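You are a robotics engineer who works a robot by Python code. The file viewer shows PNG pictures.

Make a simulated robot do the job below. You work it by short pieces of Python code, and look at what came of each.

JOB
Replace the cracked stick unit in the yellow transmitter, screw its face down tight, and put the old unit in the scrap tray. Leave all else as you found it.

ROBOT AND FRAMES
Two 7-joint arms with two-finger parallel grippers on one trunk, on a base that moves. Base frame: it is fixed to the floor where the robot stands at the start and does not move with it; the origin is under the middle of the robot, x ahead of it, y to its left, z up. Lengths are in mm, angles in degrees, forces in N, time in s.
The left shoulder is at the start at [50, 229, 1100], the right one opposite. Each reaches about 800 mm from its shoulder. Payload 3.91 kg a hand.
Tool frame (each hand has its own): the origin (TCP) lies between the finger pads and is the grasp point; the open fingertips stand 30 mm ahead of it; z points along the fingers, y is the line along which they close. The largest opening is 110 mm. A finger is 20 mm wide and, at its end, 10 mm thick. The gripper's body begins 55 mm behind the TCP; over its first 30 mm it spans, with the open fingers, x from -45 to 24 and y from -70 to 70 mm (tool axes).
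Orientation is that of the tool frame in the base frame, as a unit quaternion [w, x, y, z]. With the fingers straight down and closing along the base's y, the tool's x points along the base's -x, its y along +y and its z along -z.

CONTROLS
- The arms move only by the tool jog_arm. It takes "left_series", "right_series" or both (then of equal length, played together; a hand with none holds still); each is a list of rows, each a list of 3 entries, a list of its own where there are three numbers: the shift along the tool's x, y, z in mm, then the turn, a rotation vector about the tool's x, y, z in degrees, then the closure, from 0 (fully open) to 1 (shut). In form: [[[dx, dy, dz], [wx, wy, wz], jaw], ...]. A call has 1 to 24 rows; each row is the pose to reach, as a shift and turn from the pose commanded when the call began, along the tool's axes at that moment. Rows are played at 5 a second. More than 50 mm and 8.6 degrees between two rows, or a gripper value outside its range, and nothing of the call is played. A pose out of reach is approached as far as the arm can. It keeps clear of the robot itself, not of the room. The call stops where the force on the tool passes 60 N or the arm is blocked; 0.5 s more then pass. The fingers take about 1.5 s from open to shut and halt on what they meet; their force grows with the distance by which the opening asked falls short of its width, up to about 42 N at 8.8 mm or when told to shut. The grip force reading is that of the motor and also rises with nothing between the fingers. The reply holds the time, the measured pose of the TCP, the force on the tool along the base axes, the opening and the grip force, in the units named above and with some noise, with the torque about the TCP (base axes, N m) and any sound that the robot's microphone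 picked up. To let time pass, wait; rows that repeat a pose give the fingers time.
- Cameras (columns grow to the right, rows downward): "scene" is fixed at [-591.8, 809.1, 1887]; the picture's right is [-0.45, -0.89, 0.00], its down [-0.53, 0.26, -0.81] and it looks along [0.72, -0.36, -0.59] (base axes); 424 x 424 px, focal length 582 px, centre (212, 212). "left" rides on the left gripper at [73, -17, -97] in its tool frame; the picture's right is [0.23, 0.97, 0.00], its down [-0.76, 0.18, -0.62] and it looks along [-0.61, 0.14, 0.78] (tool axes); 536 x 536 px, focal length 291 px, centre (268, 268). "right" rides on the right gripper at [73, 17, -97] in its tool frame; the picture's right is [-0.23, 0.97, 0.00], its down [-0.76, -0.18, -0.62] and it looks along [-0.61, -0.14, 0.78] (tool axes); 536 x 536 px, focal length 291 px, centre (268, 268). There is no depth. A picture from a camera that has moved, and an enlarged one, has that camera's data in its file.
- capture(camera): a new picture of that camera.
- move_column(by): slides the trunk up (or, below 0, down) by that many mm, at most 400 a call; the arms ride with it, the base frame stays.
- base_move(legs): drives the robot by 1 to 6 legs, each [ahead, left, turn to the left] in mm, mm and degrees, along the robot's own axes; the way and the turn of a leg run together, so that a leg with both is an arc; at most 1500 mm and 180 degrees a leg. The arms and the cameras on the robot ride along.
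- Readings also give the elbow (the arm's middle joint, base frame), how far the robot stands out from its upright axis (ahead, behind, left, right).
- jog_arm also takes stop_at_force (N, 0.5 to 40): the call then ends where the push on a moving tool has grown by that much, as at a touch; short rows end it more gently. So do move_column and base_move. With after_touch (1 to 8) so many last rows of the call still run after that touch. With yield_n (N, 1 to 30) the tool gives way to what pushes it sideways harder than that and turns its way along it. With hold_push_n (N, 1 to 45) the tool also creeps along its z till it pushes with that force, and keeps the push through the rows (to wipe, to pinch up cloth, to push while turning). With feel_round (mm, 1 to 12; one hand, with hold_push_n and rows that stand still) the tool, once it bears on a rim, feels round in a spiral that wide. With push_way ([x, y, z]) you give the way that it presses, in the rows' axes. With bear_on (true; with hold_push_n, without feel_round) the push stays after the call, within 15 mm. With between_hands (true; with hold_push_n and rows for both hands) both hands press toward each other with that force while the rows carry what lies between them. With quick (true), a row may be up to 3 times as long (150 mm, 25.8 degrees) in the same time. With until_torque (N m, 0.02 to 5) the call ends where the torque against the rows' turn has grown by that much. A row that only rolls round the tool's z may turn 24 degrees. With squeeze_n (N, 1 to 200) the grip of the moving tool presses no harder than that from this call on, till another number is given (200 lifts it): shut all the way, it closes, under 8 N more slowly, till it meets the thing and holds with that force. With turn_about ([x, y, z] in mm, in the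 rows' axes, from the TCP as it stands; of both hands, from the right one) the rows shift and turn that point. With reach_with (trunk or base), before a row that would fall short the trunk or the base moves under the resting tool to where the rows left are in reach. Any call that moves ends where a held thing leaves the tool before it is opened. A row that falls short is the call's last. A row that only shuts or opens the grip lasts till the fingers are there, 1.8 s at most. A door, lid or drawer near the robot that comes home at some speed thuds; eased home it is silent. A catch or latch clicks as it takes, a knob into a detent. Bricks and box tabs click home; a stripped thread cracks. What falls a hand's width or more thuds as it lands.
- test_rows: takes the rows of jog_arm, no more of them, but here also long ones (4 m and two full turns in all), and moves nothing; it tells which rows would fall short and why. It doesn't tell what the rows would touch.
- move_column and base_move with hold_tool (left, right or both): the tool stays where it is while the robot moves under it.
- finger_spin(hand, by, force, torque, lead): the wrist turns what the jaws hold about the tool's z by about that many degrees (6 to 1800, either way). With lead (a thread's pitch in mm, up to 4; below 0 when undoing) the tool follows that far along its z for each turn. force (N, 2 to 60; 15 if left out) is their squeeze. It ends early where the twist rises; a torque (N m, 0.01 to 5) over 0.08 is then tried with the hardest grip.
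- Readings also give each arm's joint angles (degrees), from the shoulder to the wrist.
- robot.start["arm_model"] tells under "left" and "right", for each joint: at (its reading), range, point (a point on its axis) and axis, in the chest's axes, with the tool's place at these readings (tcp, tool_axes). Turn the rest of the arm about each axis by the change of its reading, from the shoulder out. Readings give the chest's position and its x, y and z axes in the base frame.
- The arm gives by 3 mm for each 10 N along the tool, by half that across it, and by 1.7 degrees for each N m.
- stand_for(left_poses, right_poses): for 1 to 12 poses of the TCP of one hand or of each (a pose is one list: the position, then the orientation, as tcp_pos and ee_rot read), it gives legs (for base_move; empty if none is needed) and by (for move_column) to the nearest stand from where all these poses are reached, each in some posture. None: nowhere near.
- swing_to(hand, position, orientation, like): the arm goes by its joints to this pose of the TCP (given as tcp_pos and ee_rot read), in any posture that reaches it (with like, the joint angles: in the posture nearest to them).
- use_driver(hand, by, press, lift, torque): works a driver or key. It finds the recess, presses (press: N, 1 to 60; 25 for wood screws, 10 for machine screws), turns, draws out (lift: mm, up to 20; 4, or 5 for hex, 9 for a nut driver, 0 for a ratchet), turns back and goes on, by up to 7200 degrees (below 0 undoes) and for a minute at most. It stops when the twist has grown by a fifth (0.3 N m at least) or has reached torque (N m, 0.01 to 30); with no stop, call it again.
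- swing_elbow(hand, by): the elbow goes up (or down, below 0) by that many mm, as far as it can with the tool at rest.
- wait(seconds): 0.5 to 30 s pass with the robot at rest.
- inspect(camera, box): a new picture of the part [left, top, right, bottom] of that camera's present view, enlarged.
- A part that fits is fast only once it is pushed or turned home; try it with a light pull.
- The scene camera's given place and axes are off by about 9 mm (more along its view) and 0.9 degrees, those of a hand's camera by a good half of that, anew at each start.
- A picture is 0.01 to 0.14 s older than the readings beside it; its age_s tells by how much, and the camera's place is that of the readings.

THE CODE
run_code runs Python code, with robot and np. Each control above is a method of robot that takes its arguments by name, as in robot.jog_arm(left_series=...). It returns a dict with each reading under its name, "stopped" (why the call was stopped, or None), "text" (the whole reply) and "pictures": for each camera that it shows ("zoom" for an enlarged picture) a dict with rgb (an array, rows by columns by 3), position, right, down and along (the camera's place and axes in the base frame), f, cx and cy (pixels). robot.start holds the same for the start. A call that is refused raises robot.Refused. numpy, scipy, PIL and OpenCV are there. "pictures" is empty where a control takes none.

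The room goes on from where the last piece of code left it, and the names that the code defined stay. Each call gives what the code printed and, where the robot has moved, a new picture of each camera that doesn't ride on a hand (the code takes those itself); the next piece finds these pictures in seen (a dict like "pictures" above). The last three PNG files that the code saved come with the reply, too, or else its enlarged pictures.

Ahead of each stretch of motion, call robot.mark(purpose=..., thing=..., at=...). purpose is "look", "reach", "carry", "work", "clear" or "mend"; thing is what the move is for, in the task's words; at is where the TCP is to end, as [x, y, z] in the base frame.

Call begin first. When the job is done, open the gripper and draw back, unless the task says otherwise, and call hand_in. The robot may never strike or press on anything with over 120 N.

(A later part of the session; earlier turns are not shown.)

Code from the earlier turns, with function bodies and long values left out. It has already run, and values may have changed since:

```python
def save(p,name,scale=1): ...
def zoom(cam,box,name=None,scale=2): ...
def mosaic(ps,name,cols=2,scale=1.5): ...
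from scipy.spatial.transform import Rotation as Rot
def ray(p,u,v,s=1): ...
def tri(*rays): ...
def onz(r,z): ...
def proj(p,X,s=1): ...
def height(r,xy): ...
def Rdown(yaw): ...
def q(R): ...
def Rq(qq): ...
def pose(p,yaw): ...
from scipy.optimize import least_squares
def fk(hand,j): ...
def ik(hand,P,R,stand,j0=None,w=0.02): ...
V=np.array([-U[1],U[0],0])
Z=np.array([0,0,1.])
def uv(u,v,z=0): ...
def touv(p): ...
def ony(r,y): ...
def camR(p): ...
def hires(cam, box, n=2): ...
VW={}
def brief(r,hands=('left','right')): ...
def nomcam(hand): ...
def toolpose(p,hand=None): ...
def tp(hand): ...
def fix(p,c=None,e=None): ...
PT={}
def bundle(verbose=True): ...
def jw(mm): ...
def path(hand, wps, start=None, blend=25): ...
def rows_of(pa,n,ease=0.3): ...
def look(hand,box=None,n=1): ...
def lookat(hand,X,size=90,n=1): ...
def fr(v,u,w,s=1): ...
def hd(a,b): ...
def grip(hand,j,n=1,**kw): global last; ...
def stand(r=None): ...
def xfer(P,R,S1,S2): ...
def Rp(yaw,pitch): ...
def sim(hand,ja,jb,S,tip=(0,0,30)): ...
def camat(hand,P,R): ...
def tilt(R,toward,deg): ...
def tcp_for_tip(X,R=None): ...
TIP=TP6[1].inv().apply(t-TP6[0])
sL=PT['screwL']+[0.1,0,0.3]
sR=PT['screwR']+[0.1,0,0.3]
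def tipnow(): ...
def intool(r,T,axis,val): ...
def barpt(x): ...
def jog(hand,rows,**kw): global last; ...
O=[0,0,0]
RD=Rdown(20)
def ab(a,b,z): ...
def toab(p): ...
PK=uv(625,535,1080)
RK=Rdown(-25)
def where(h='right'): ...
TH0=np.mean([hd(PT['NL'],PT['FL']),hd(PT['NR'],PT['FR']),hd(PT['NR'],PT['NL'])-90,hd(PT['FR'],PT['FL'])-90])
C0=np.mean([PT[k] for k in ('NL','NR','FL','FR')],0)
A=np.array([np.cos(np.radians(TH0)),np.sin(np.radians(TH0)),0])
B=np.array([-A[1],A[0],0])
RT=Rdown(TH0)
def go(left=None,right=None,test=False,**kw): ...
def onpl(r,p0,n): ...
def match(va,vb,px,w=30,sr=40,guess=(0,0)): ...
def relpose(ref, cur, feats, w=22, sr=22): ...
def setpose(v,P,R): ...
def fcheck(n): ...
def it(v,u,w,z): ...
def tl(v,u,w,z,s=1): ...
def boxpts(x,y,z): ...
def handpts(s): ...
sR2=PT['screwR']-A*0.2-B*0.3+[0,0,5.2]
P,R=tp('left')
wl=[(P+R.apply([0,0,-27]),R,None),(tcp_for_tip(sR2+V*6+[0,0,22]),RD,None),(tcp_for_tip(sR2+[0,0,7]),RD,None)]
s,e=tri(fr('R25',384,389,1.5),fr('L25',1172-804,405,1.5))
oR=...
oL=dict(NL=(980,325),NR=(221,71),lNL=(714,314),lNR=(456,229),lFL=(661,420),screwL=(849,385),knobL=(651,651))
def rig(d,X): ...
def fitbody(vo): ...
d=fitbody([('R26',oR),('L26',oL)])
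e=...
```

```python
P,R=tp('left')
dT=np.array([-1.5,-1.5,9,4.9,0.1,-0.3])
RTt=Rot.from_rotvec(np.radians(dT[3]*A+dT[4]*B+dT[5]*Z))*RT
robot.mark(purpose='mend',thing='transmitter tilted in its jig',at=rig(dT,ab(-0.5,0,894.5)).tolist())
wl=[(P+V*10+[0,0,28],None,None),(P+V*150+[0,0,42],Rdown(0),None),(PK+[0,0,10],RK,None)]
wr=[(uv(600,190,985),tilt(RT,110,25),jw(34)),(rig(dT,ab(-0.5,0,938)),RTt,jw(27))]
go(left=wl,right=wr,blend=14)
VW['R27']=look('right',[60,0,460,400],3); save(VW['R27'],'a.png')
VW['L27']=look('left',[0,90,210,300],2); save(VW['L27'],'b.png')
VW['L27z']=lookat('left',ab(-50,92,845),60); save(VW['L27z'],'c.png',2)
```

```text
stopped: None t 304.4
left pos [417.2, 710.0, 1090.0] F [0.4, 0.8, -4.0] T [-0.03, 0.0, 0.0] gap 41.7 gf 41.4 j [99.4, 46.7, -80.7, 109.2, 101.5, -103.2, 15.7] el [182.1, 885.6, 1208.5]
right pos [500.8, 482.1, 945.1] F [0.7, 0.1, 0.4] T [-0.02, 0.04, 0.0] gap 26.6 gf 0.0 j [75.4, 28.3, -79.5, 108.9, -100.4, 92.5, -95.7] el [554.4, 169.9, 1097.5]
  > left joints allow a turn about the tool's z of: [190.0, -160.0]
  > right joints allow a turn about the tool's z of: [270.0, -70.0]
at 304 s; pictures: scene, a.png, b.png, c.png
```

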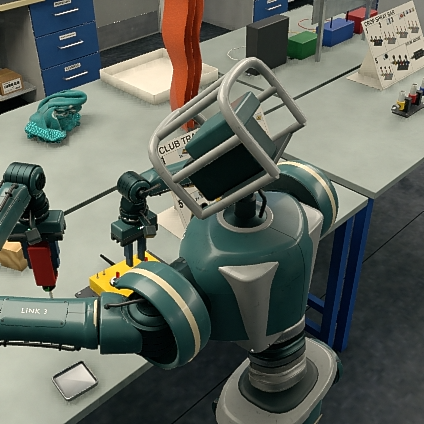

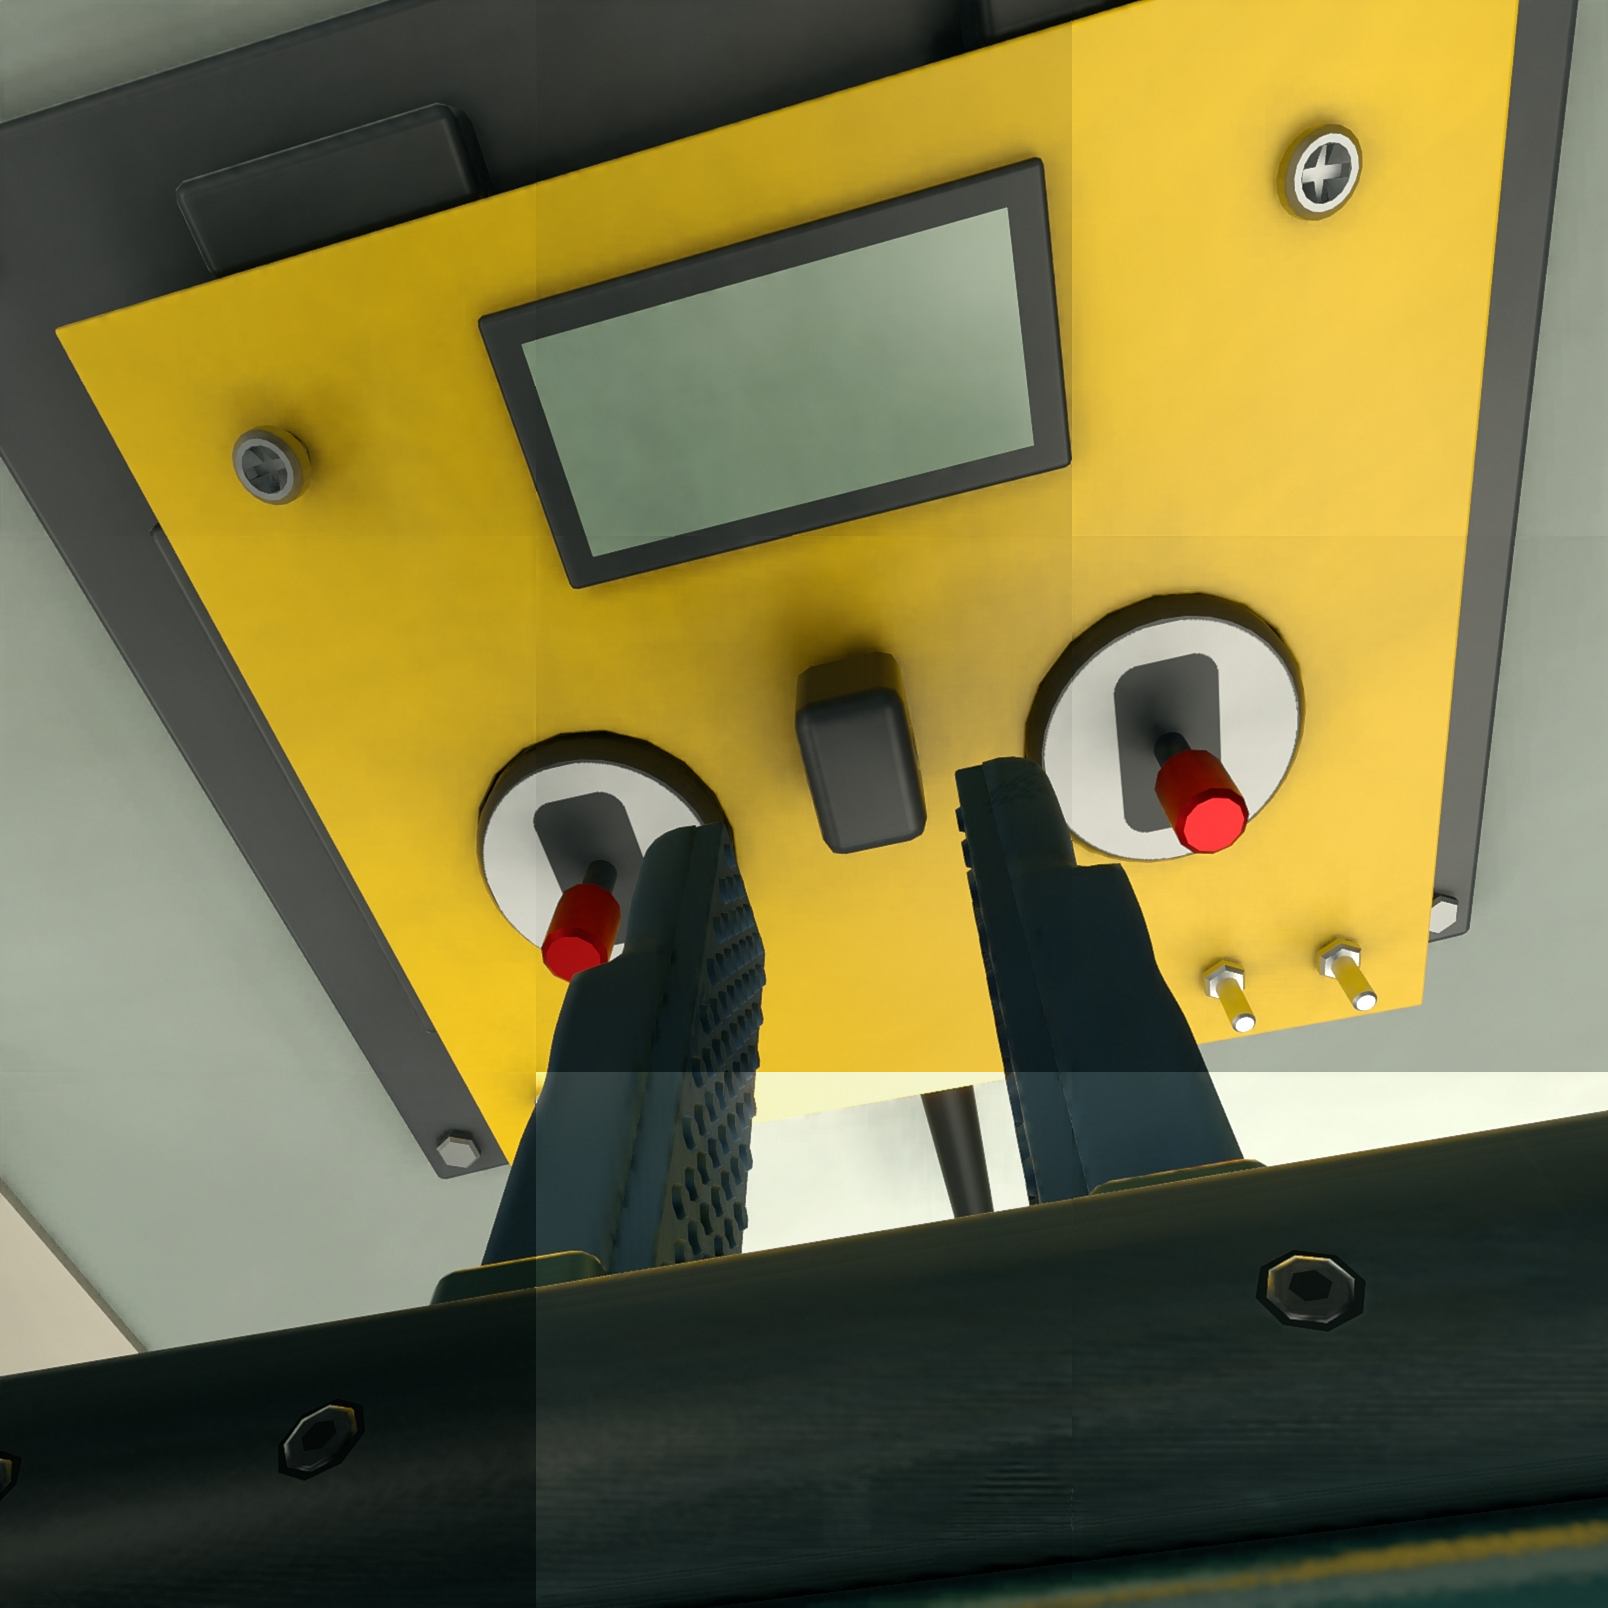

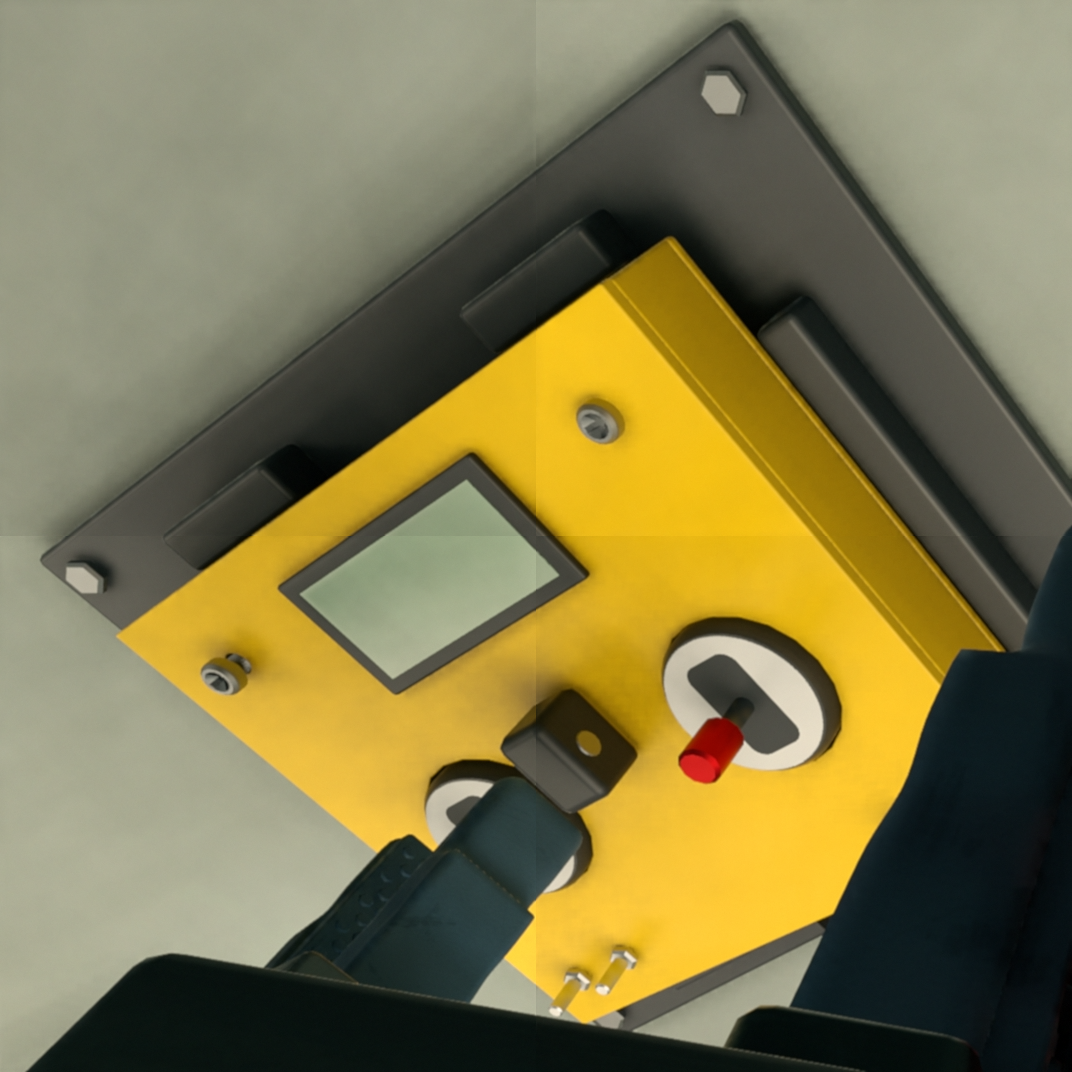

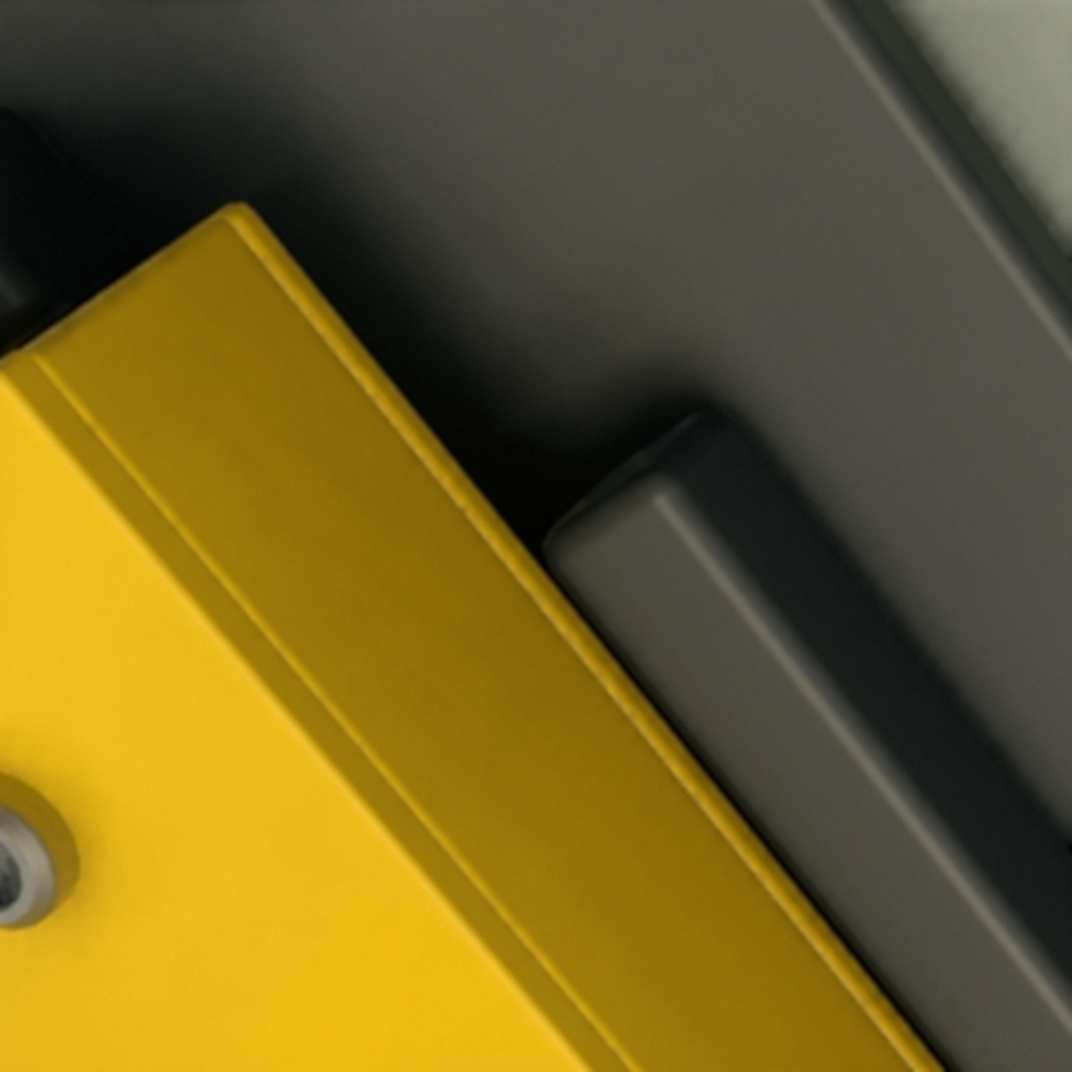

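```python
o27=dict(NR=(55,330),FL=(1422,1003),lNL=(1007.5,207.5),lNR=(521.5,344.5),lFL=(1034,444.5),lFR=(593.5,556.5),t1=(1366,1000),t2=(1244.5,1023),screwL=(1325,172))
oL27=dict(NL=(601,284),NR=(116,636),lNL=(467,479),lNR=(300,594),lFL=(559,576),lFR=(393.5,679),t3=(603,990),t4=(556,1012))
d1=fitbody([('R27',o27)]); d2=fitbody([('L27',oL27)])
print('bolts R',toab(onz(fr('R27',457,1152),830.3))-toab(PT['boltFR']),toab(onz(fr('R27',1438,915),830.3))-toab(PT['boltFL']),'L',toab(onz(fr('L27',721,94),830.3))-toab(PT['boltNL']),toab(onz(fr('L27',82,578),830.3))-toab(PT['boltNR']))
for a,b in ((-75,90),(75,90),(-75,-90),(75,-90)): print(a,b,toab(rig(d1,ab(a,b,828.2))),toab(rig(d2,ab(a,b,828.2))))
RTt=Rot.from_rotvec(np.radians(d1[3]*A+d1[4]*B+d1[5]*Z))*RT
r=go(right=[(rig(d1,ab(-0.3,0.2,895)),RTt,jw(25))],step=12,stop_at_force=5)
P,R=where()
if r['stopped'] is None:
    grip('right',1.0,2); where()
VW['M0']=look('right',[0,0,536,536],2); mosaic([VW['M0'],look('left',[0,90,210,300],2)],'a.png',2,0.85)
```

```text
[-1.12 -1.04  8.16  4.98  0.07 -0.26] 0.5062049409999798
[ 0.14 -0.22  9.87  5.23  0.04 -0.15] 0.5361442473127397
bolts R [-0.51  0.05 -0.4 ] [-0.21  0.65 -0.35] L [ 0.35  0.06 -0.4 ] [ 0.3  -0.96 -0.54]
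-75 90 [-75.74  91.75 844.41] [-74.64  92.52 846.46]
75 90 [ 74.26  91.08 844.19] [ 75.36  92.15 846.35]
-75 -90 [-76.56 -87.57 828.77] [-75.1  -86.73 830.06]
75 -90 [ 73.44 -88.24 828.55] [ 74.9  -87.1  829.94]
stopped: None t 306.8
right pos [500.1, 488.4, 903.3] F [0.6, -0.6, -0.4] T [0.04, 0.01, -0.02] gap 26.6 gf 0.1 j [71.7, 27.4, -82.8, 106.8, -105.3, 88.6, -96.3] el [544.7, 178.3, 1082.3]
  > right joints allow a turn about the tool's z of: [280.0, -70.0]
right ab [ -0.79  -2.93 901.96] rot [ 4.49  1.6  -0.26]
stopped: None t 307.5
right pos [500.3, 488.5, 903.3] F [0.1, 0.7, -0.7] T [0.02, 0.02, -0.01] gap 15.4 gf 41.8 j [71.7, 27.4, -82.8, 106.7, -105.3, 88.6, -96.3] el [544.7, 178.3, 1082.3]
  > left_mean force: [0.03, -0.08, -3.38]
  > right_mean force: [0.0, 0.19, 0.02]
  > right joints allow a turn about the tool's z of: [280.0, -70.0]
right ab [ -0.64  -2.77 901.95] rot [ 4.5   1.6  -0.27]
at 308 s; pictures: scene, a.png
```

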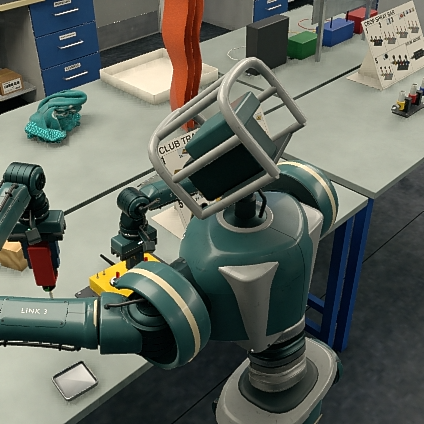

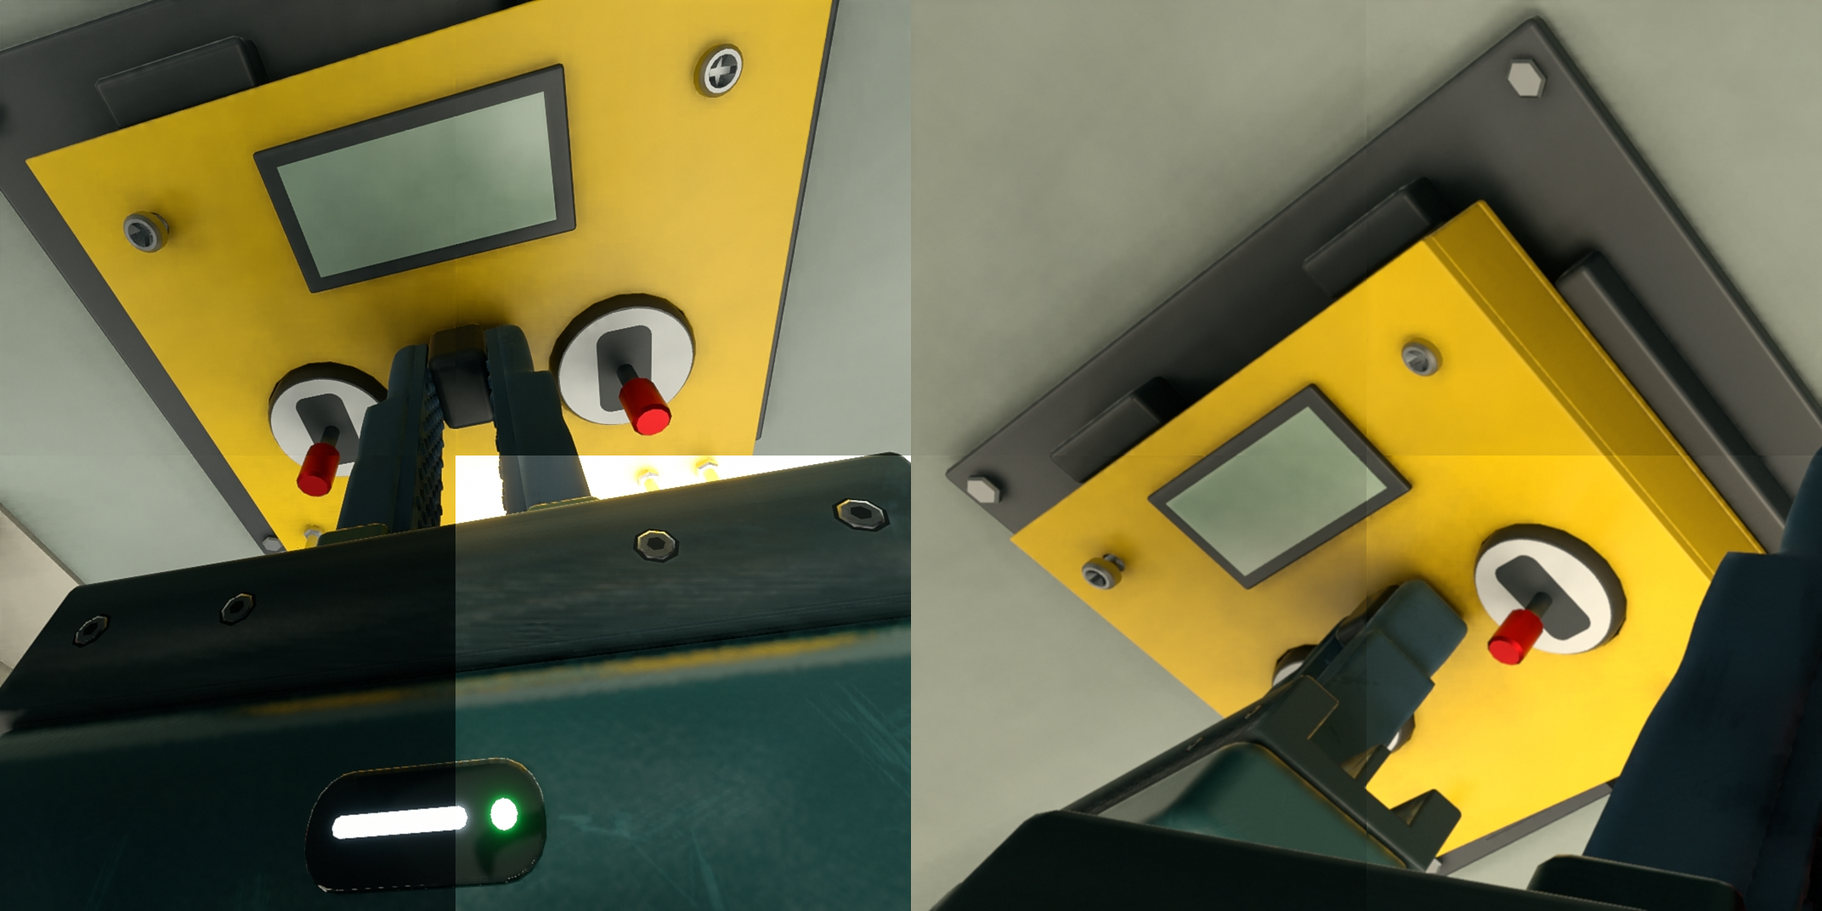

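```python
P0m,R0m=tp('right')
def roll(deg): return Rot.from_rotvec(np.radians(deg)*A)
r=go(right=[(P0m-B*2.2+[0,0,1.2],roll(-0.6)*R0m,None),(P0m-B*1.6+[0,0,-1.5],roll(-2)*R0m,None)],step=1.5,blend=1,stop_at_force=9)
where()
VW['L28']=look('left',[0,90,210,300],2)
def track(va,vb,o,w=10,sr=30): return {k:tuple(match(va,vb,px,w,sr)[0]) for k,px in o.items()}
oL={k:oL27[k] for k in ('lNL','lNR','lFL','lFR','NL')}
d=fitbody([('L28',track('L27','L28',oL))])
mosaic([VW['L28'],lookat('left',ab(-50,92,845),60,2)],'a.png',2,0.85)
```

```text
stopped: None t 310.2
right pos [499.0, 489.1, 900.4] F [-1.9, 5.6, 0.3] T [0.19, 0.19, -0.05] gap 15.4 gf 41.7 j [72.1, 26.5, -83.5, 106.0, -105.4, 89.5, -96.1] el [547.8, 180.5, 1083.4]
  > right joints allow a turn about the tool's z of: [280.0, -70.0]
right ab [ -0.66  -4.08 900.6 ] rot [ 2.98  1.07 -0.16]
[ 0.62  0.12  8.48  4.01 -0.17 -0.03] 0.4477244859181884
at 310 s; pictures: scene, a.png
```

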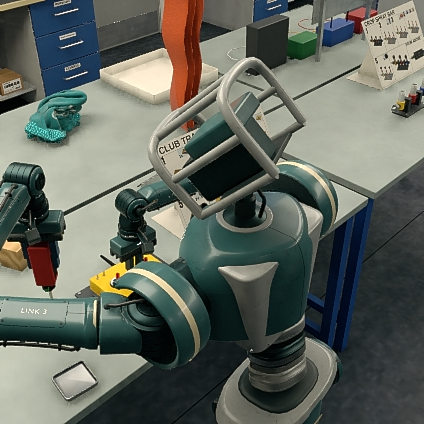

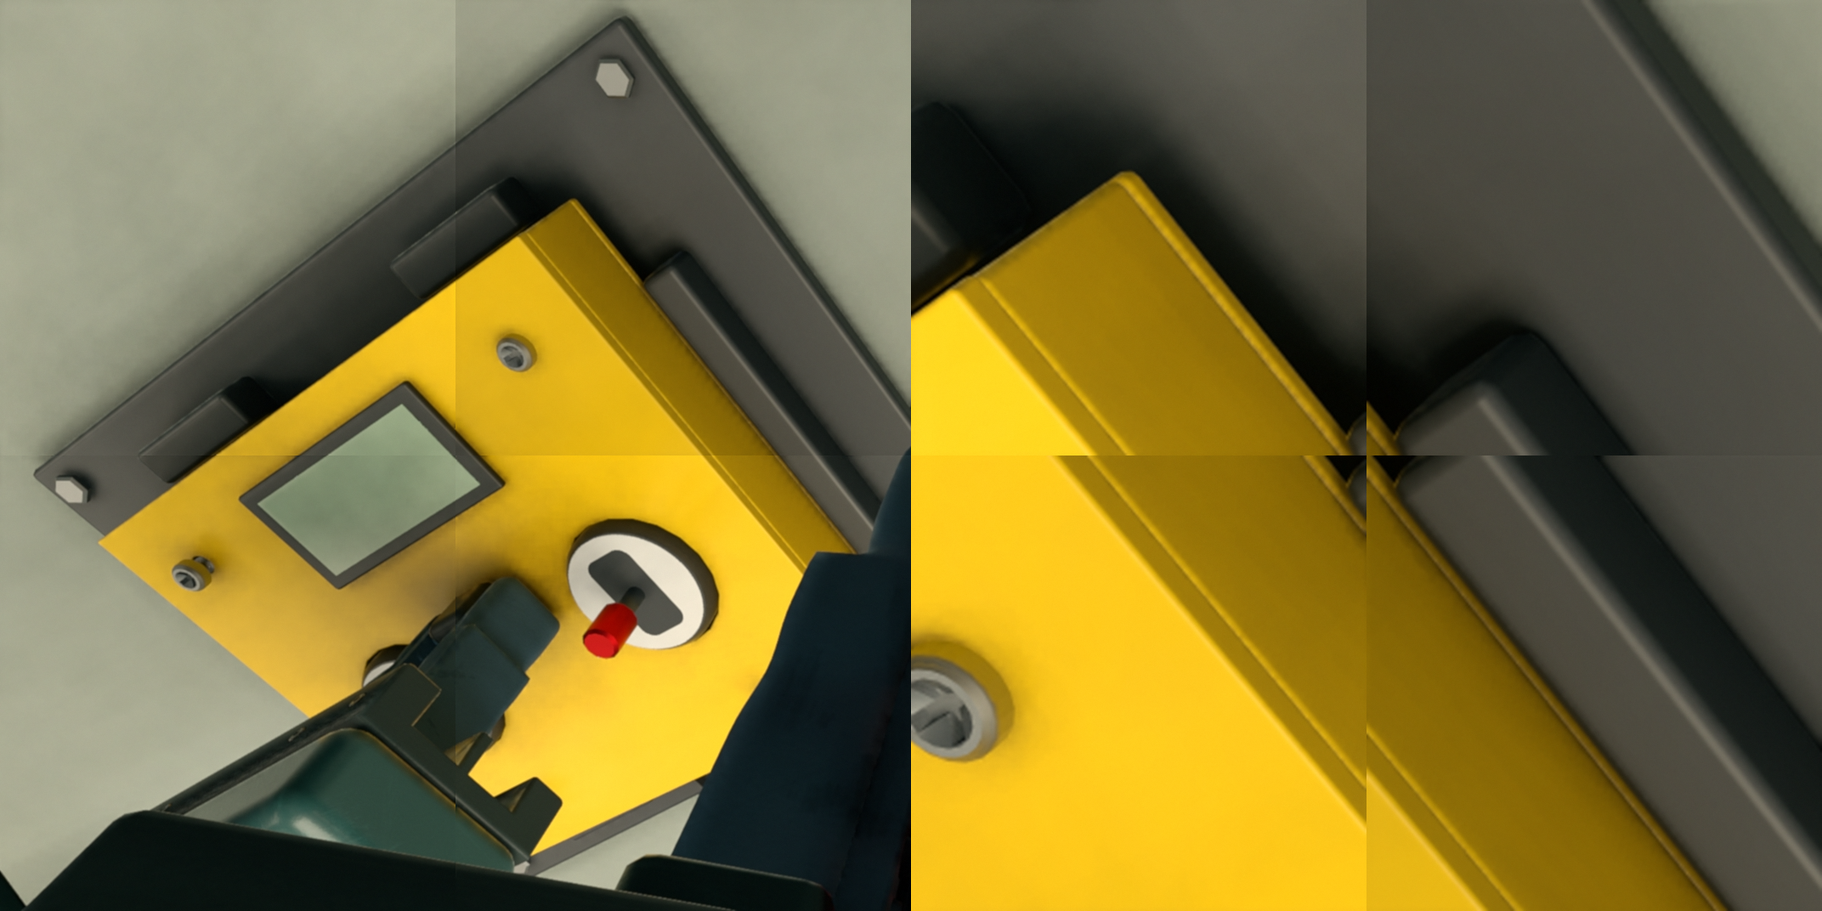

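```python
Rc=roll(-2)*R0m
rows=[]
for db,dz,dr in ((1.5,-1,-0.5),(2.4,-2.2,-1),(3.1,-3.4,-1.6),(3.8,-4.6,-2.2),(4.4,-5.8,-2.7),(4.7,-7,-2.9),(4.7,-8,-2.9),(4.7,-9,-2.9),(4.7,-10,-2.9)):
    rows.append((Rc.inv().apply(B*db+Z*dz),Rc.inv().apply(A*dr),1.0))
jog('right',rows,stop_at_force=12)
where()
VW['L29']=look('left',[0,90,210,300],2)
d=fitbody([('L29',track('L27','L29',oL,10,45))])
VW['M1']=look('right',[0,0,536,536],2)
mosaic([VW['L29'],VW['M1']],'a.png',2,0.85)
```

```text
stopped: None t 312.3
right pos [497.3, 492.1, 895.6] F [-3.8, -0.2, 6.6] T [-0.03, 0.04, -0.02] gap 15.3 gf 41.9 j [72.6, 23.8, -85.1, 103.6, -105.9, 91.8, -95.4] el [546.2, 195.6, 1083.0]
  > right joints allow a turn about the tool's z of: [280.0, -80.0]
right ab [ -1.77   0.95 895.97] rot [-0.21  0.08 -0.12]
[ 0.04 -0.67  1.1   0.43 -0.05  0.02] 0.62798275368572
at 312 s; pictures: scene, a.png
```

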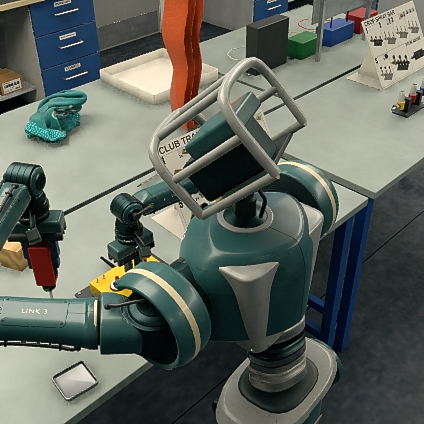

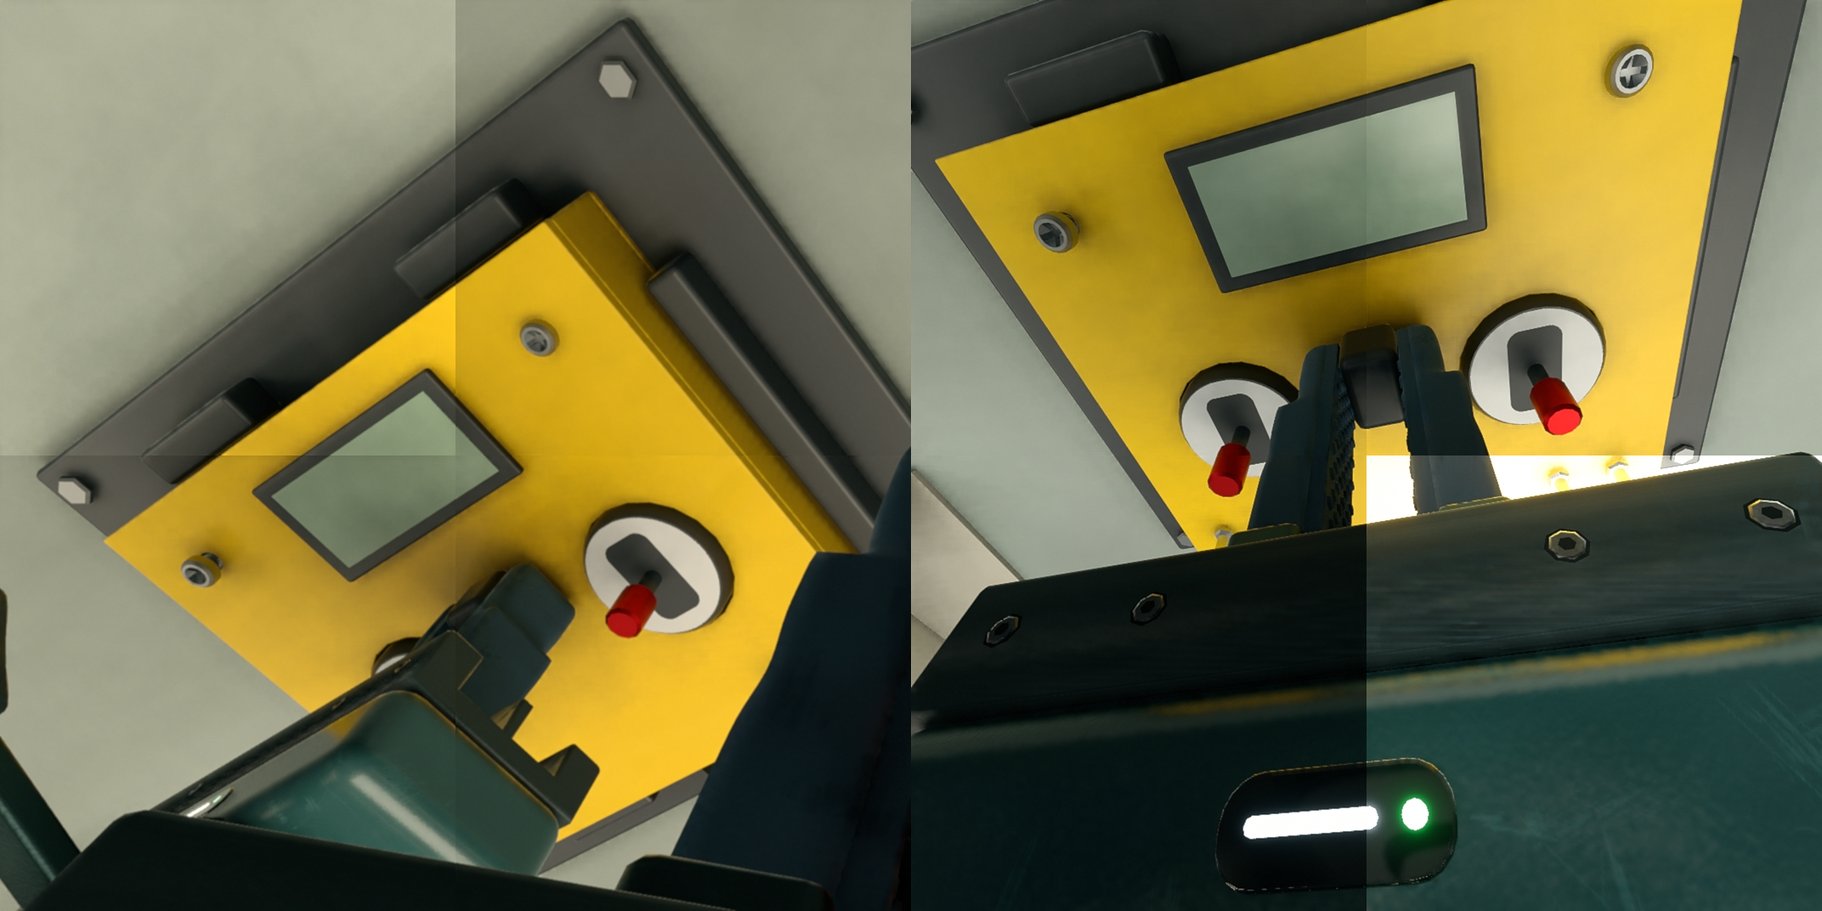

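```python
robot.mark(purpose='clear',thing='face of the transmitter',at=ab(0,0,937).tolist())
jog('right',[([0.5,0,-2.5],O,1.0),([0.5,0,-2.5],O,jw(26))])
RH=tilt(RT,TH0+90,55); PH=ab(-25,-81,860.4)-RH.apply([0,-10,30])
robot.mark(purpose='reach',thing='face of the transmitter, to hold it down',at=PH.tolist())
wr=[(ab(-0.5,0,942),RT,None),(ab(-15,-75,940),tilt(RT,TH0+90,32),jw(5)),(PH+[0,0,7],RH,1.0)]
go(right=wr,step=32,blend=12)
P,R=tp('right'); print(P-PH)
VW['L30']=look('left',[0,90,210,300],2)
mosaic([VW['L30'],look('right',[0,0,536,536],2)],'a.png',2,0.85)
```

```text
stopped: None t 312.9
right pos [498.3, 491.3, 894.7] F [0.2, -0.2, -0.1] T [0.02, 0.02, 0.0] gap 26.0 gf 0.1 j [72.5, 23.9, -85.1, 103.9, -106.0, 91.7, -95.2] el [546.9, 194.9, 1083.2]
  > right joints allow a turn about the tool's z of: [280.0, -80.0]
stopped: None t 316.6
right pos [508.1, 388.6, 892.8] F [-0.5, -0.2, -0.3] T [0.01, -0.02, 0.0] gap 0.0 gf 33.2 j [39.4, 66.2, -63.8, 116.8, -69.8, 41.0, -151.3] el [447.8, -32.1, 1064.8]
  > right joints allow a turn about the tool's z of: [360.0, -20.0]
[0.48 1.31 7.84]
at 317 s; pictures: scene, a.png
```

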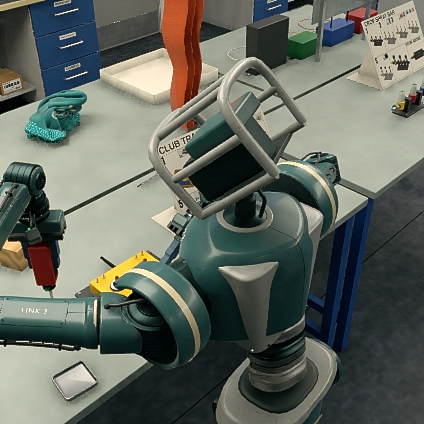

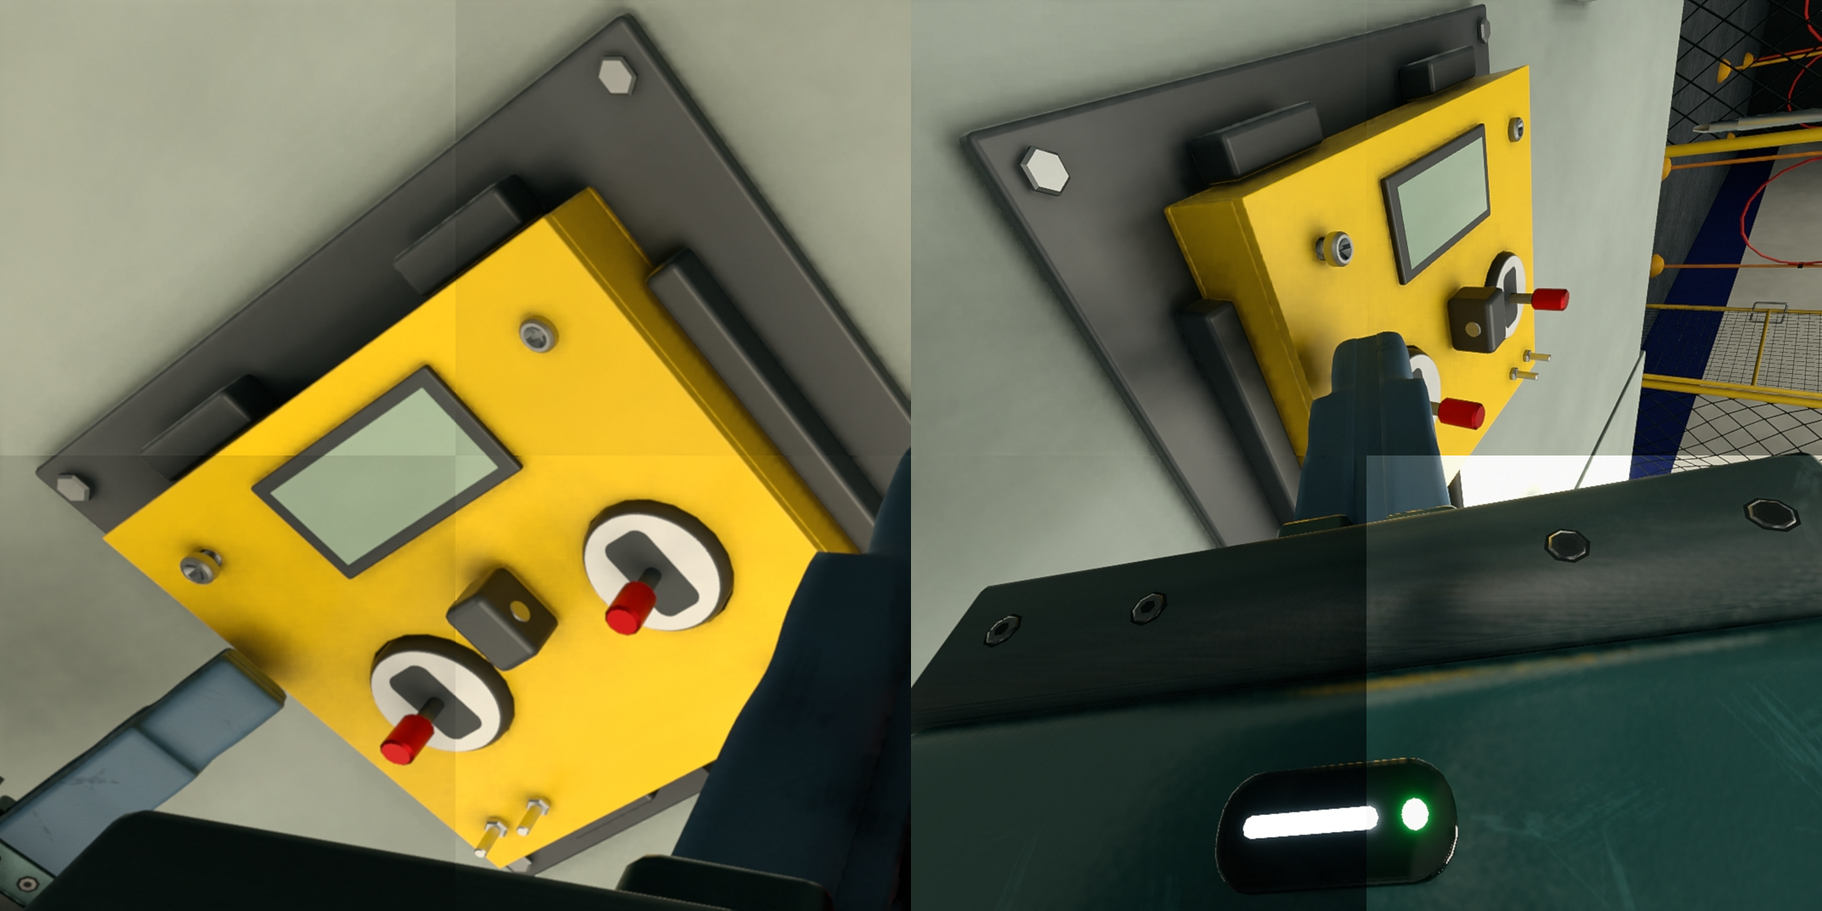

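```python
jog('right',[(RH.inv().apply([0,0,-z]),O,1.0) for z in np.arange(2,14.1,1.5)],stop_at_force=3)
print(tp('right')[0]-PH)
robot.mark(purpose='reach',thing='right screw of the face',at=tcp_for_tip(sR2+[0,0,6]).tolist())
go(left=[(tcp_for_tip(sR2+V*8+[0,0,26]),RD,None),(tcp_for_tip(sR2+[0,0,6]),RD,None)],step=34,blend=10)
print(tipnow()-sR2)
VW['R31']=lookat('right',sR+[0,0,8],90); VW['L31']=lookat('left',sR,60)
mosaic([VW['R31'],VW['L31']],'c.png')
```

```text
stopped: stopped in row 7 (right hand): the force on the tool changed by as much as was asked; the commanded pose now lies on the row's line, as far along as the tool got t 318.5
right pos [506.2, 390.0, 885.6] F [0.6, -0.7, 1.4] T [-0.01, 0.0, 0.0] gap 0.0 gf 32.5 j [38.8, 65.6, -64.1, 116.1, -70.2, 40.7, -152.0] el [447.9, -32.1, 1061.3]
  > right joints allow a turn about the tool's z of: [360.0, -20.0]
  > stopped in row 7 (right hand): the force on the tool changed by as much as was asked; the commanded pose now lies on the row's line, as far along as the tool got
[-0.93  1.27  0.65]
stopped: None t 321.6
left pos [472.6, 413.9, 1057.1] F [-0.7, -0.5, -3.3] T [-0.02, -0.02, 0.0] gap 41.7 gf 41.5 j [102.2, -2.7, -87.6, 91.0, 102.4, -91.4, 90.4] el [352.4, 690.4, 1231.0]
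  > left joints allow a turn about the tool's z of: [260.0, -110.0]
[ 0.24 -0.97  5.47]
at 322 s; pictures: scene, c.png
```

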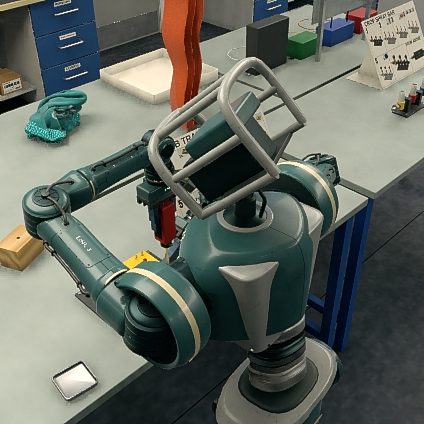

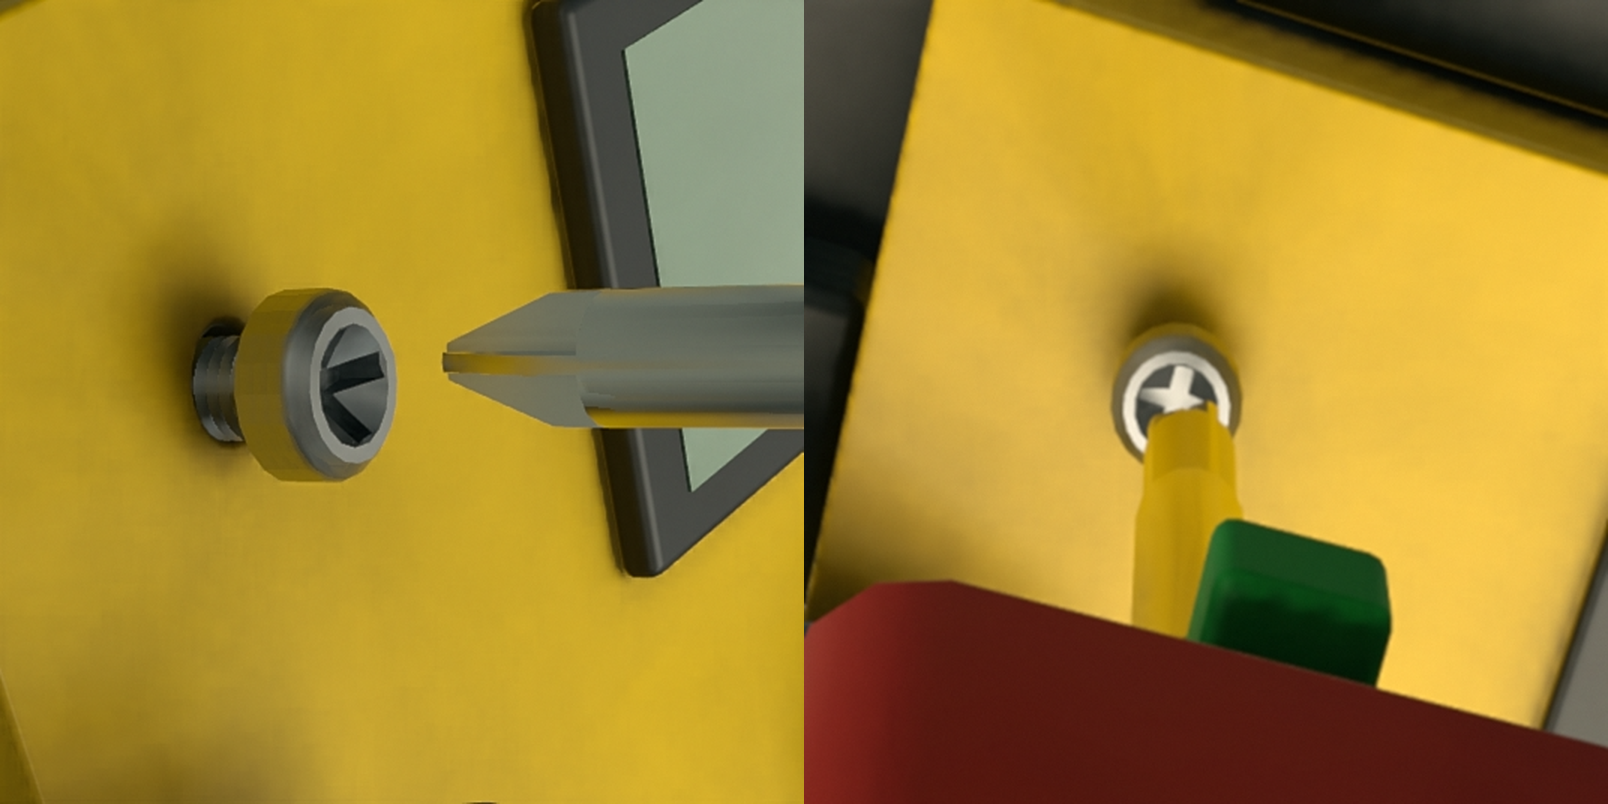

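```python
robot.mark(purpose='work',thing='right screw of the face',at=tcp_for_tip(sR+[0,0,-3]).tolist())
r=robot.use_driver(hand='left',by=3600,press=12,lift=4); last=r; brief(r)
print(tipnow()-sR)
VW['R32']=lookat('right',sR+[0,0,8],90)
mosaic([VW['R32'],lookat('left',sR,60)],'c.png')
```

```text
stopped: the twist has grown t 342.0
left pos [468.2, 411.6, 1042.9] F [-0.3, 0.3, -5.7] T [-0.08, 0.07, 0.08] gap 41.7 gf 42.5 j [101.2, -2.9, -88.6, 93.0, 100.0, -90.3, 93.6] el [356.2, 688.8, 1228.1]
right pos [506.4, 390.0, 885.6] F [-0.3, 0.6, -0.8] T [-0.01, 0.02, -0.01] gap 0.0 gf 32.3 j [38.8, 65.5, -64.1, 116.1, -70.2, 40.6, -151.9] el [446.9, -31.2, 1059.8]
  > heard: click
  > turned: 0.0
  > stopped: the twist has grown
[-1.17  0.21 -1.77]
at 342 s; pictures: scene, c.png
```

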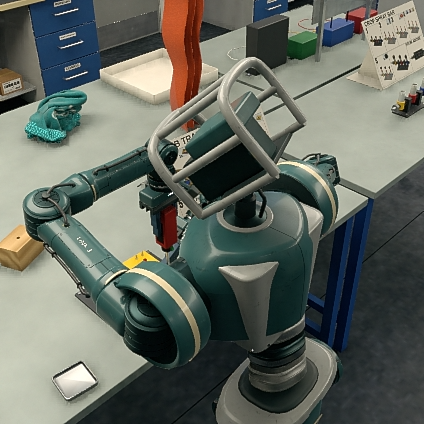

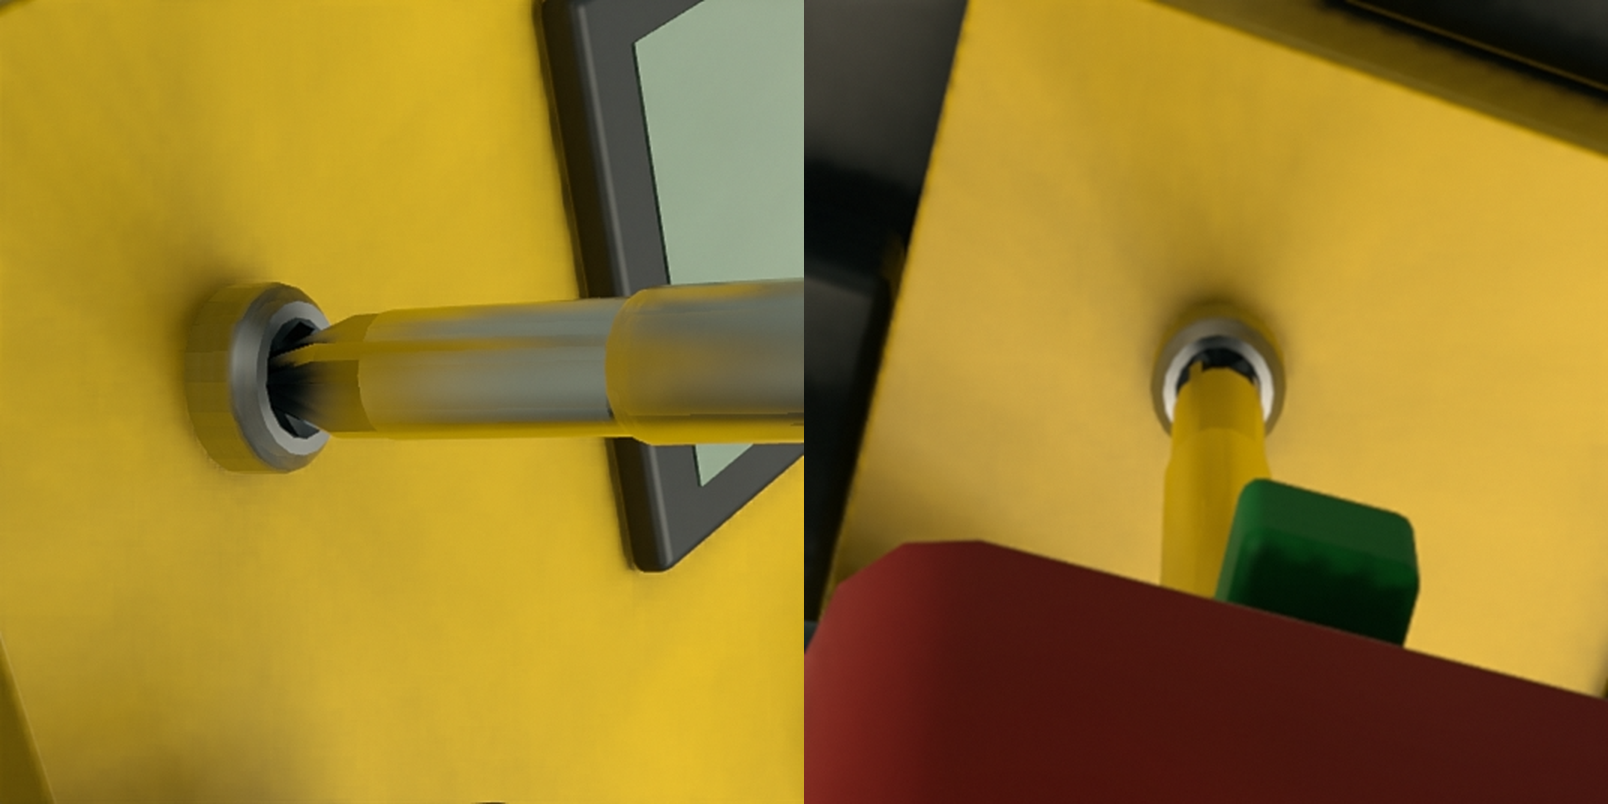

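```python
robot.mark(purpose='clear',thing='right screw of the face',at=tcp_for_tip(sR+[0,0,16]).tolist())
jog('left',[([0,0,-z],[0,0,-w],1.0) for z,w in ((0,1),(0.5,2),(2,2),(4,2),(7,2),(11,2),(15,2),(18,2))],turn_about=TIP.tolist())
VW['R33']=look('right',[0,0,536,536],2)
mosaic([lookat('right',sR+[0,0,0],90),lookat('right',sL,50),lookat('left',sR,60),lookat('left',sL,60)],'c.png'); save(VW['R33'],'a.png')
```

```text
stopped: None t 343.9
left pos [469.9, 411.9, 1063.0] F [-0.8, 0.1, -3.1] T [0.04, 0.02, 0.0] gap 41.7 gf 41.7 j [102.8, -2.9, -86.7, 91.9, 101.8, -92.2, 94.8] el [354.3, 687.5, 1239.2]
  > left joints allow a turn about the tool's z of: [260.0, -80.0]
at 344 s; pictures: scene, c.png, a.png
```

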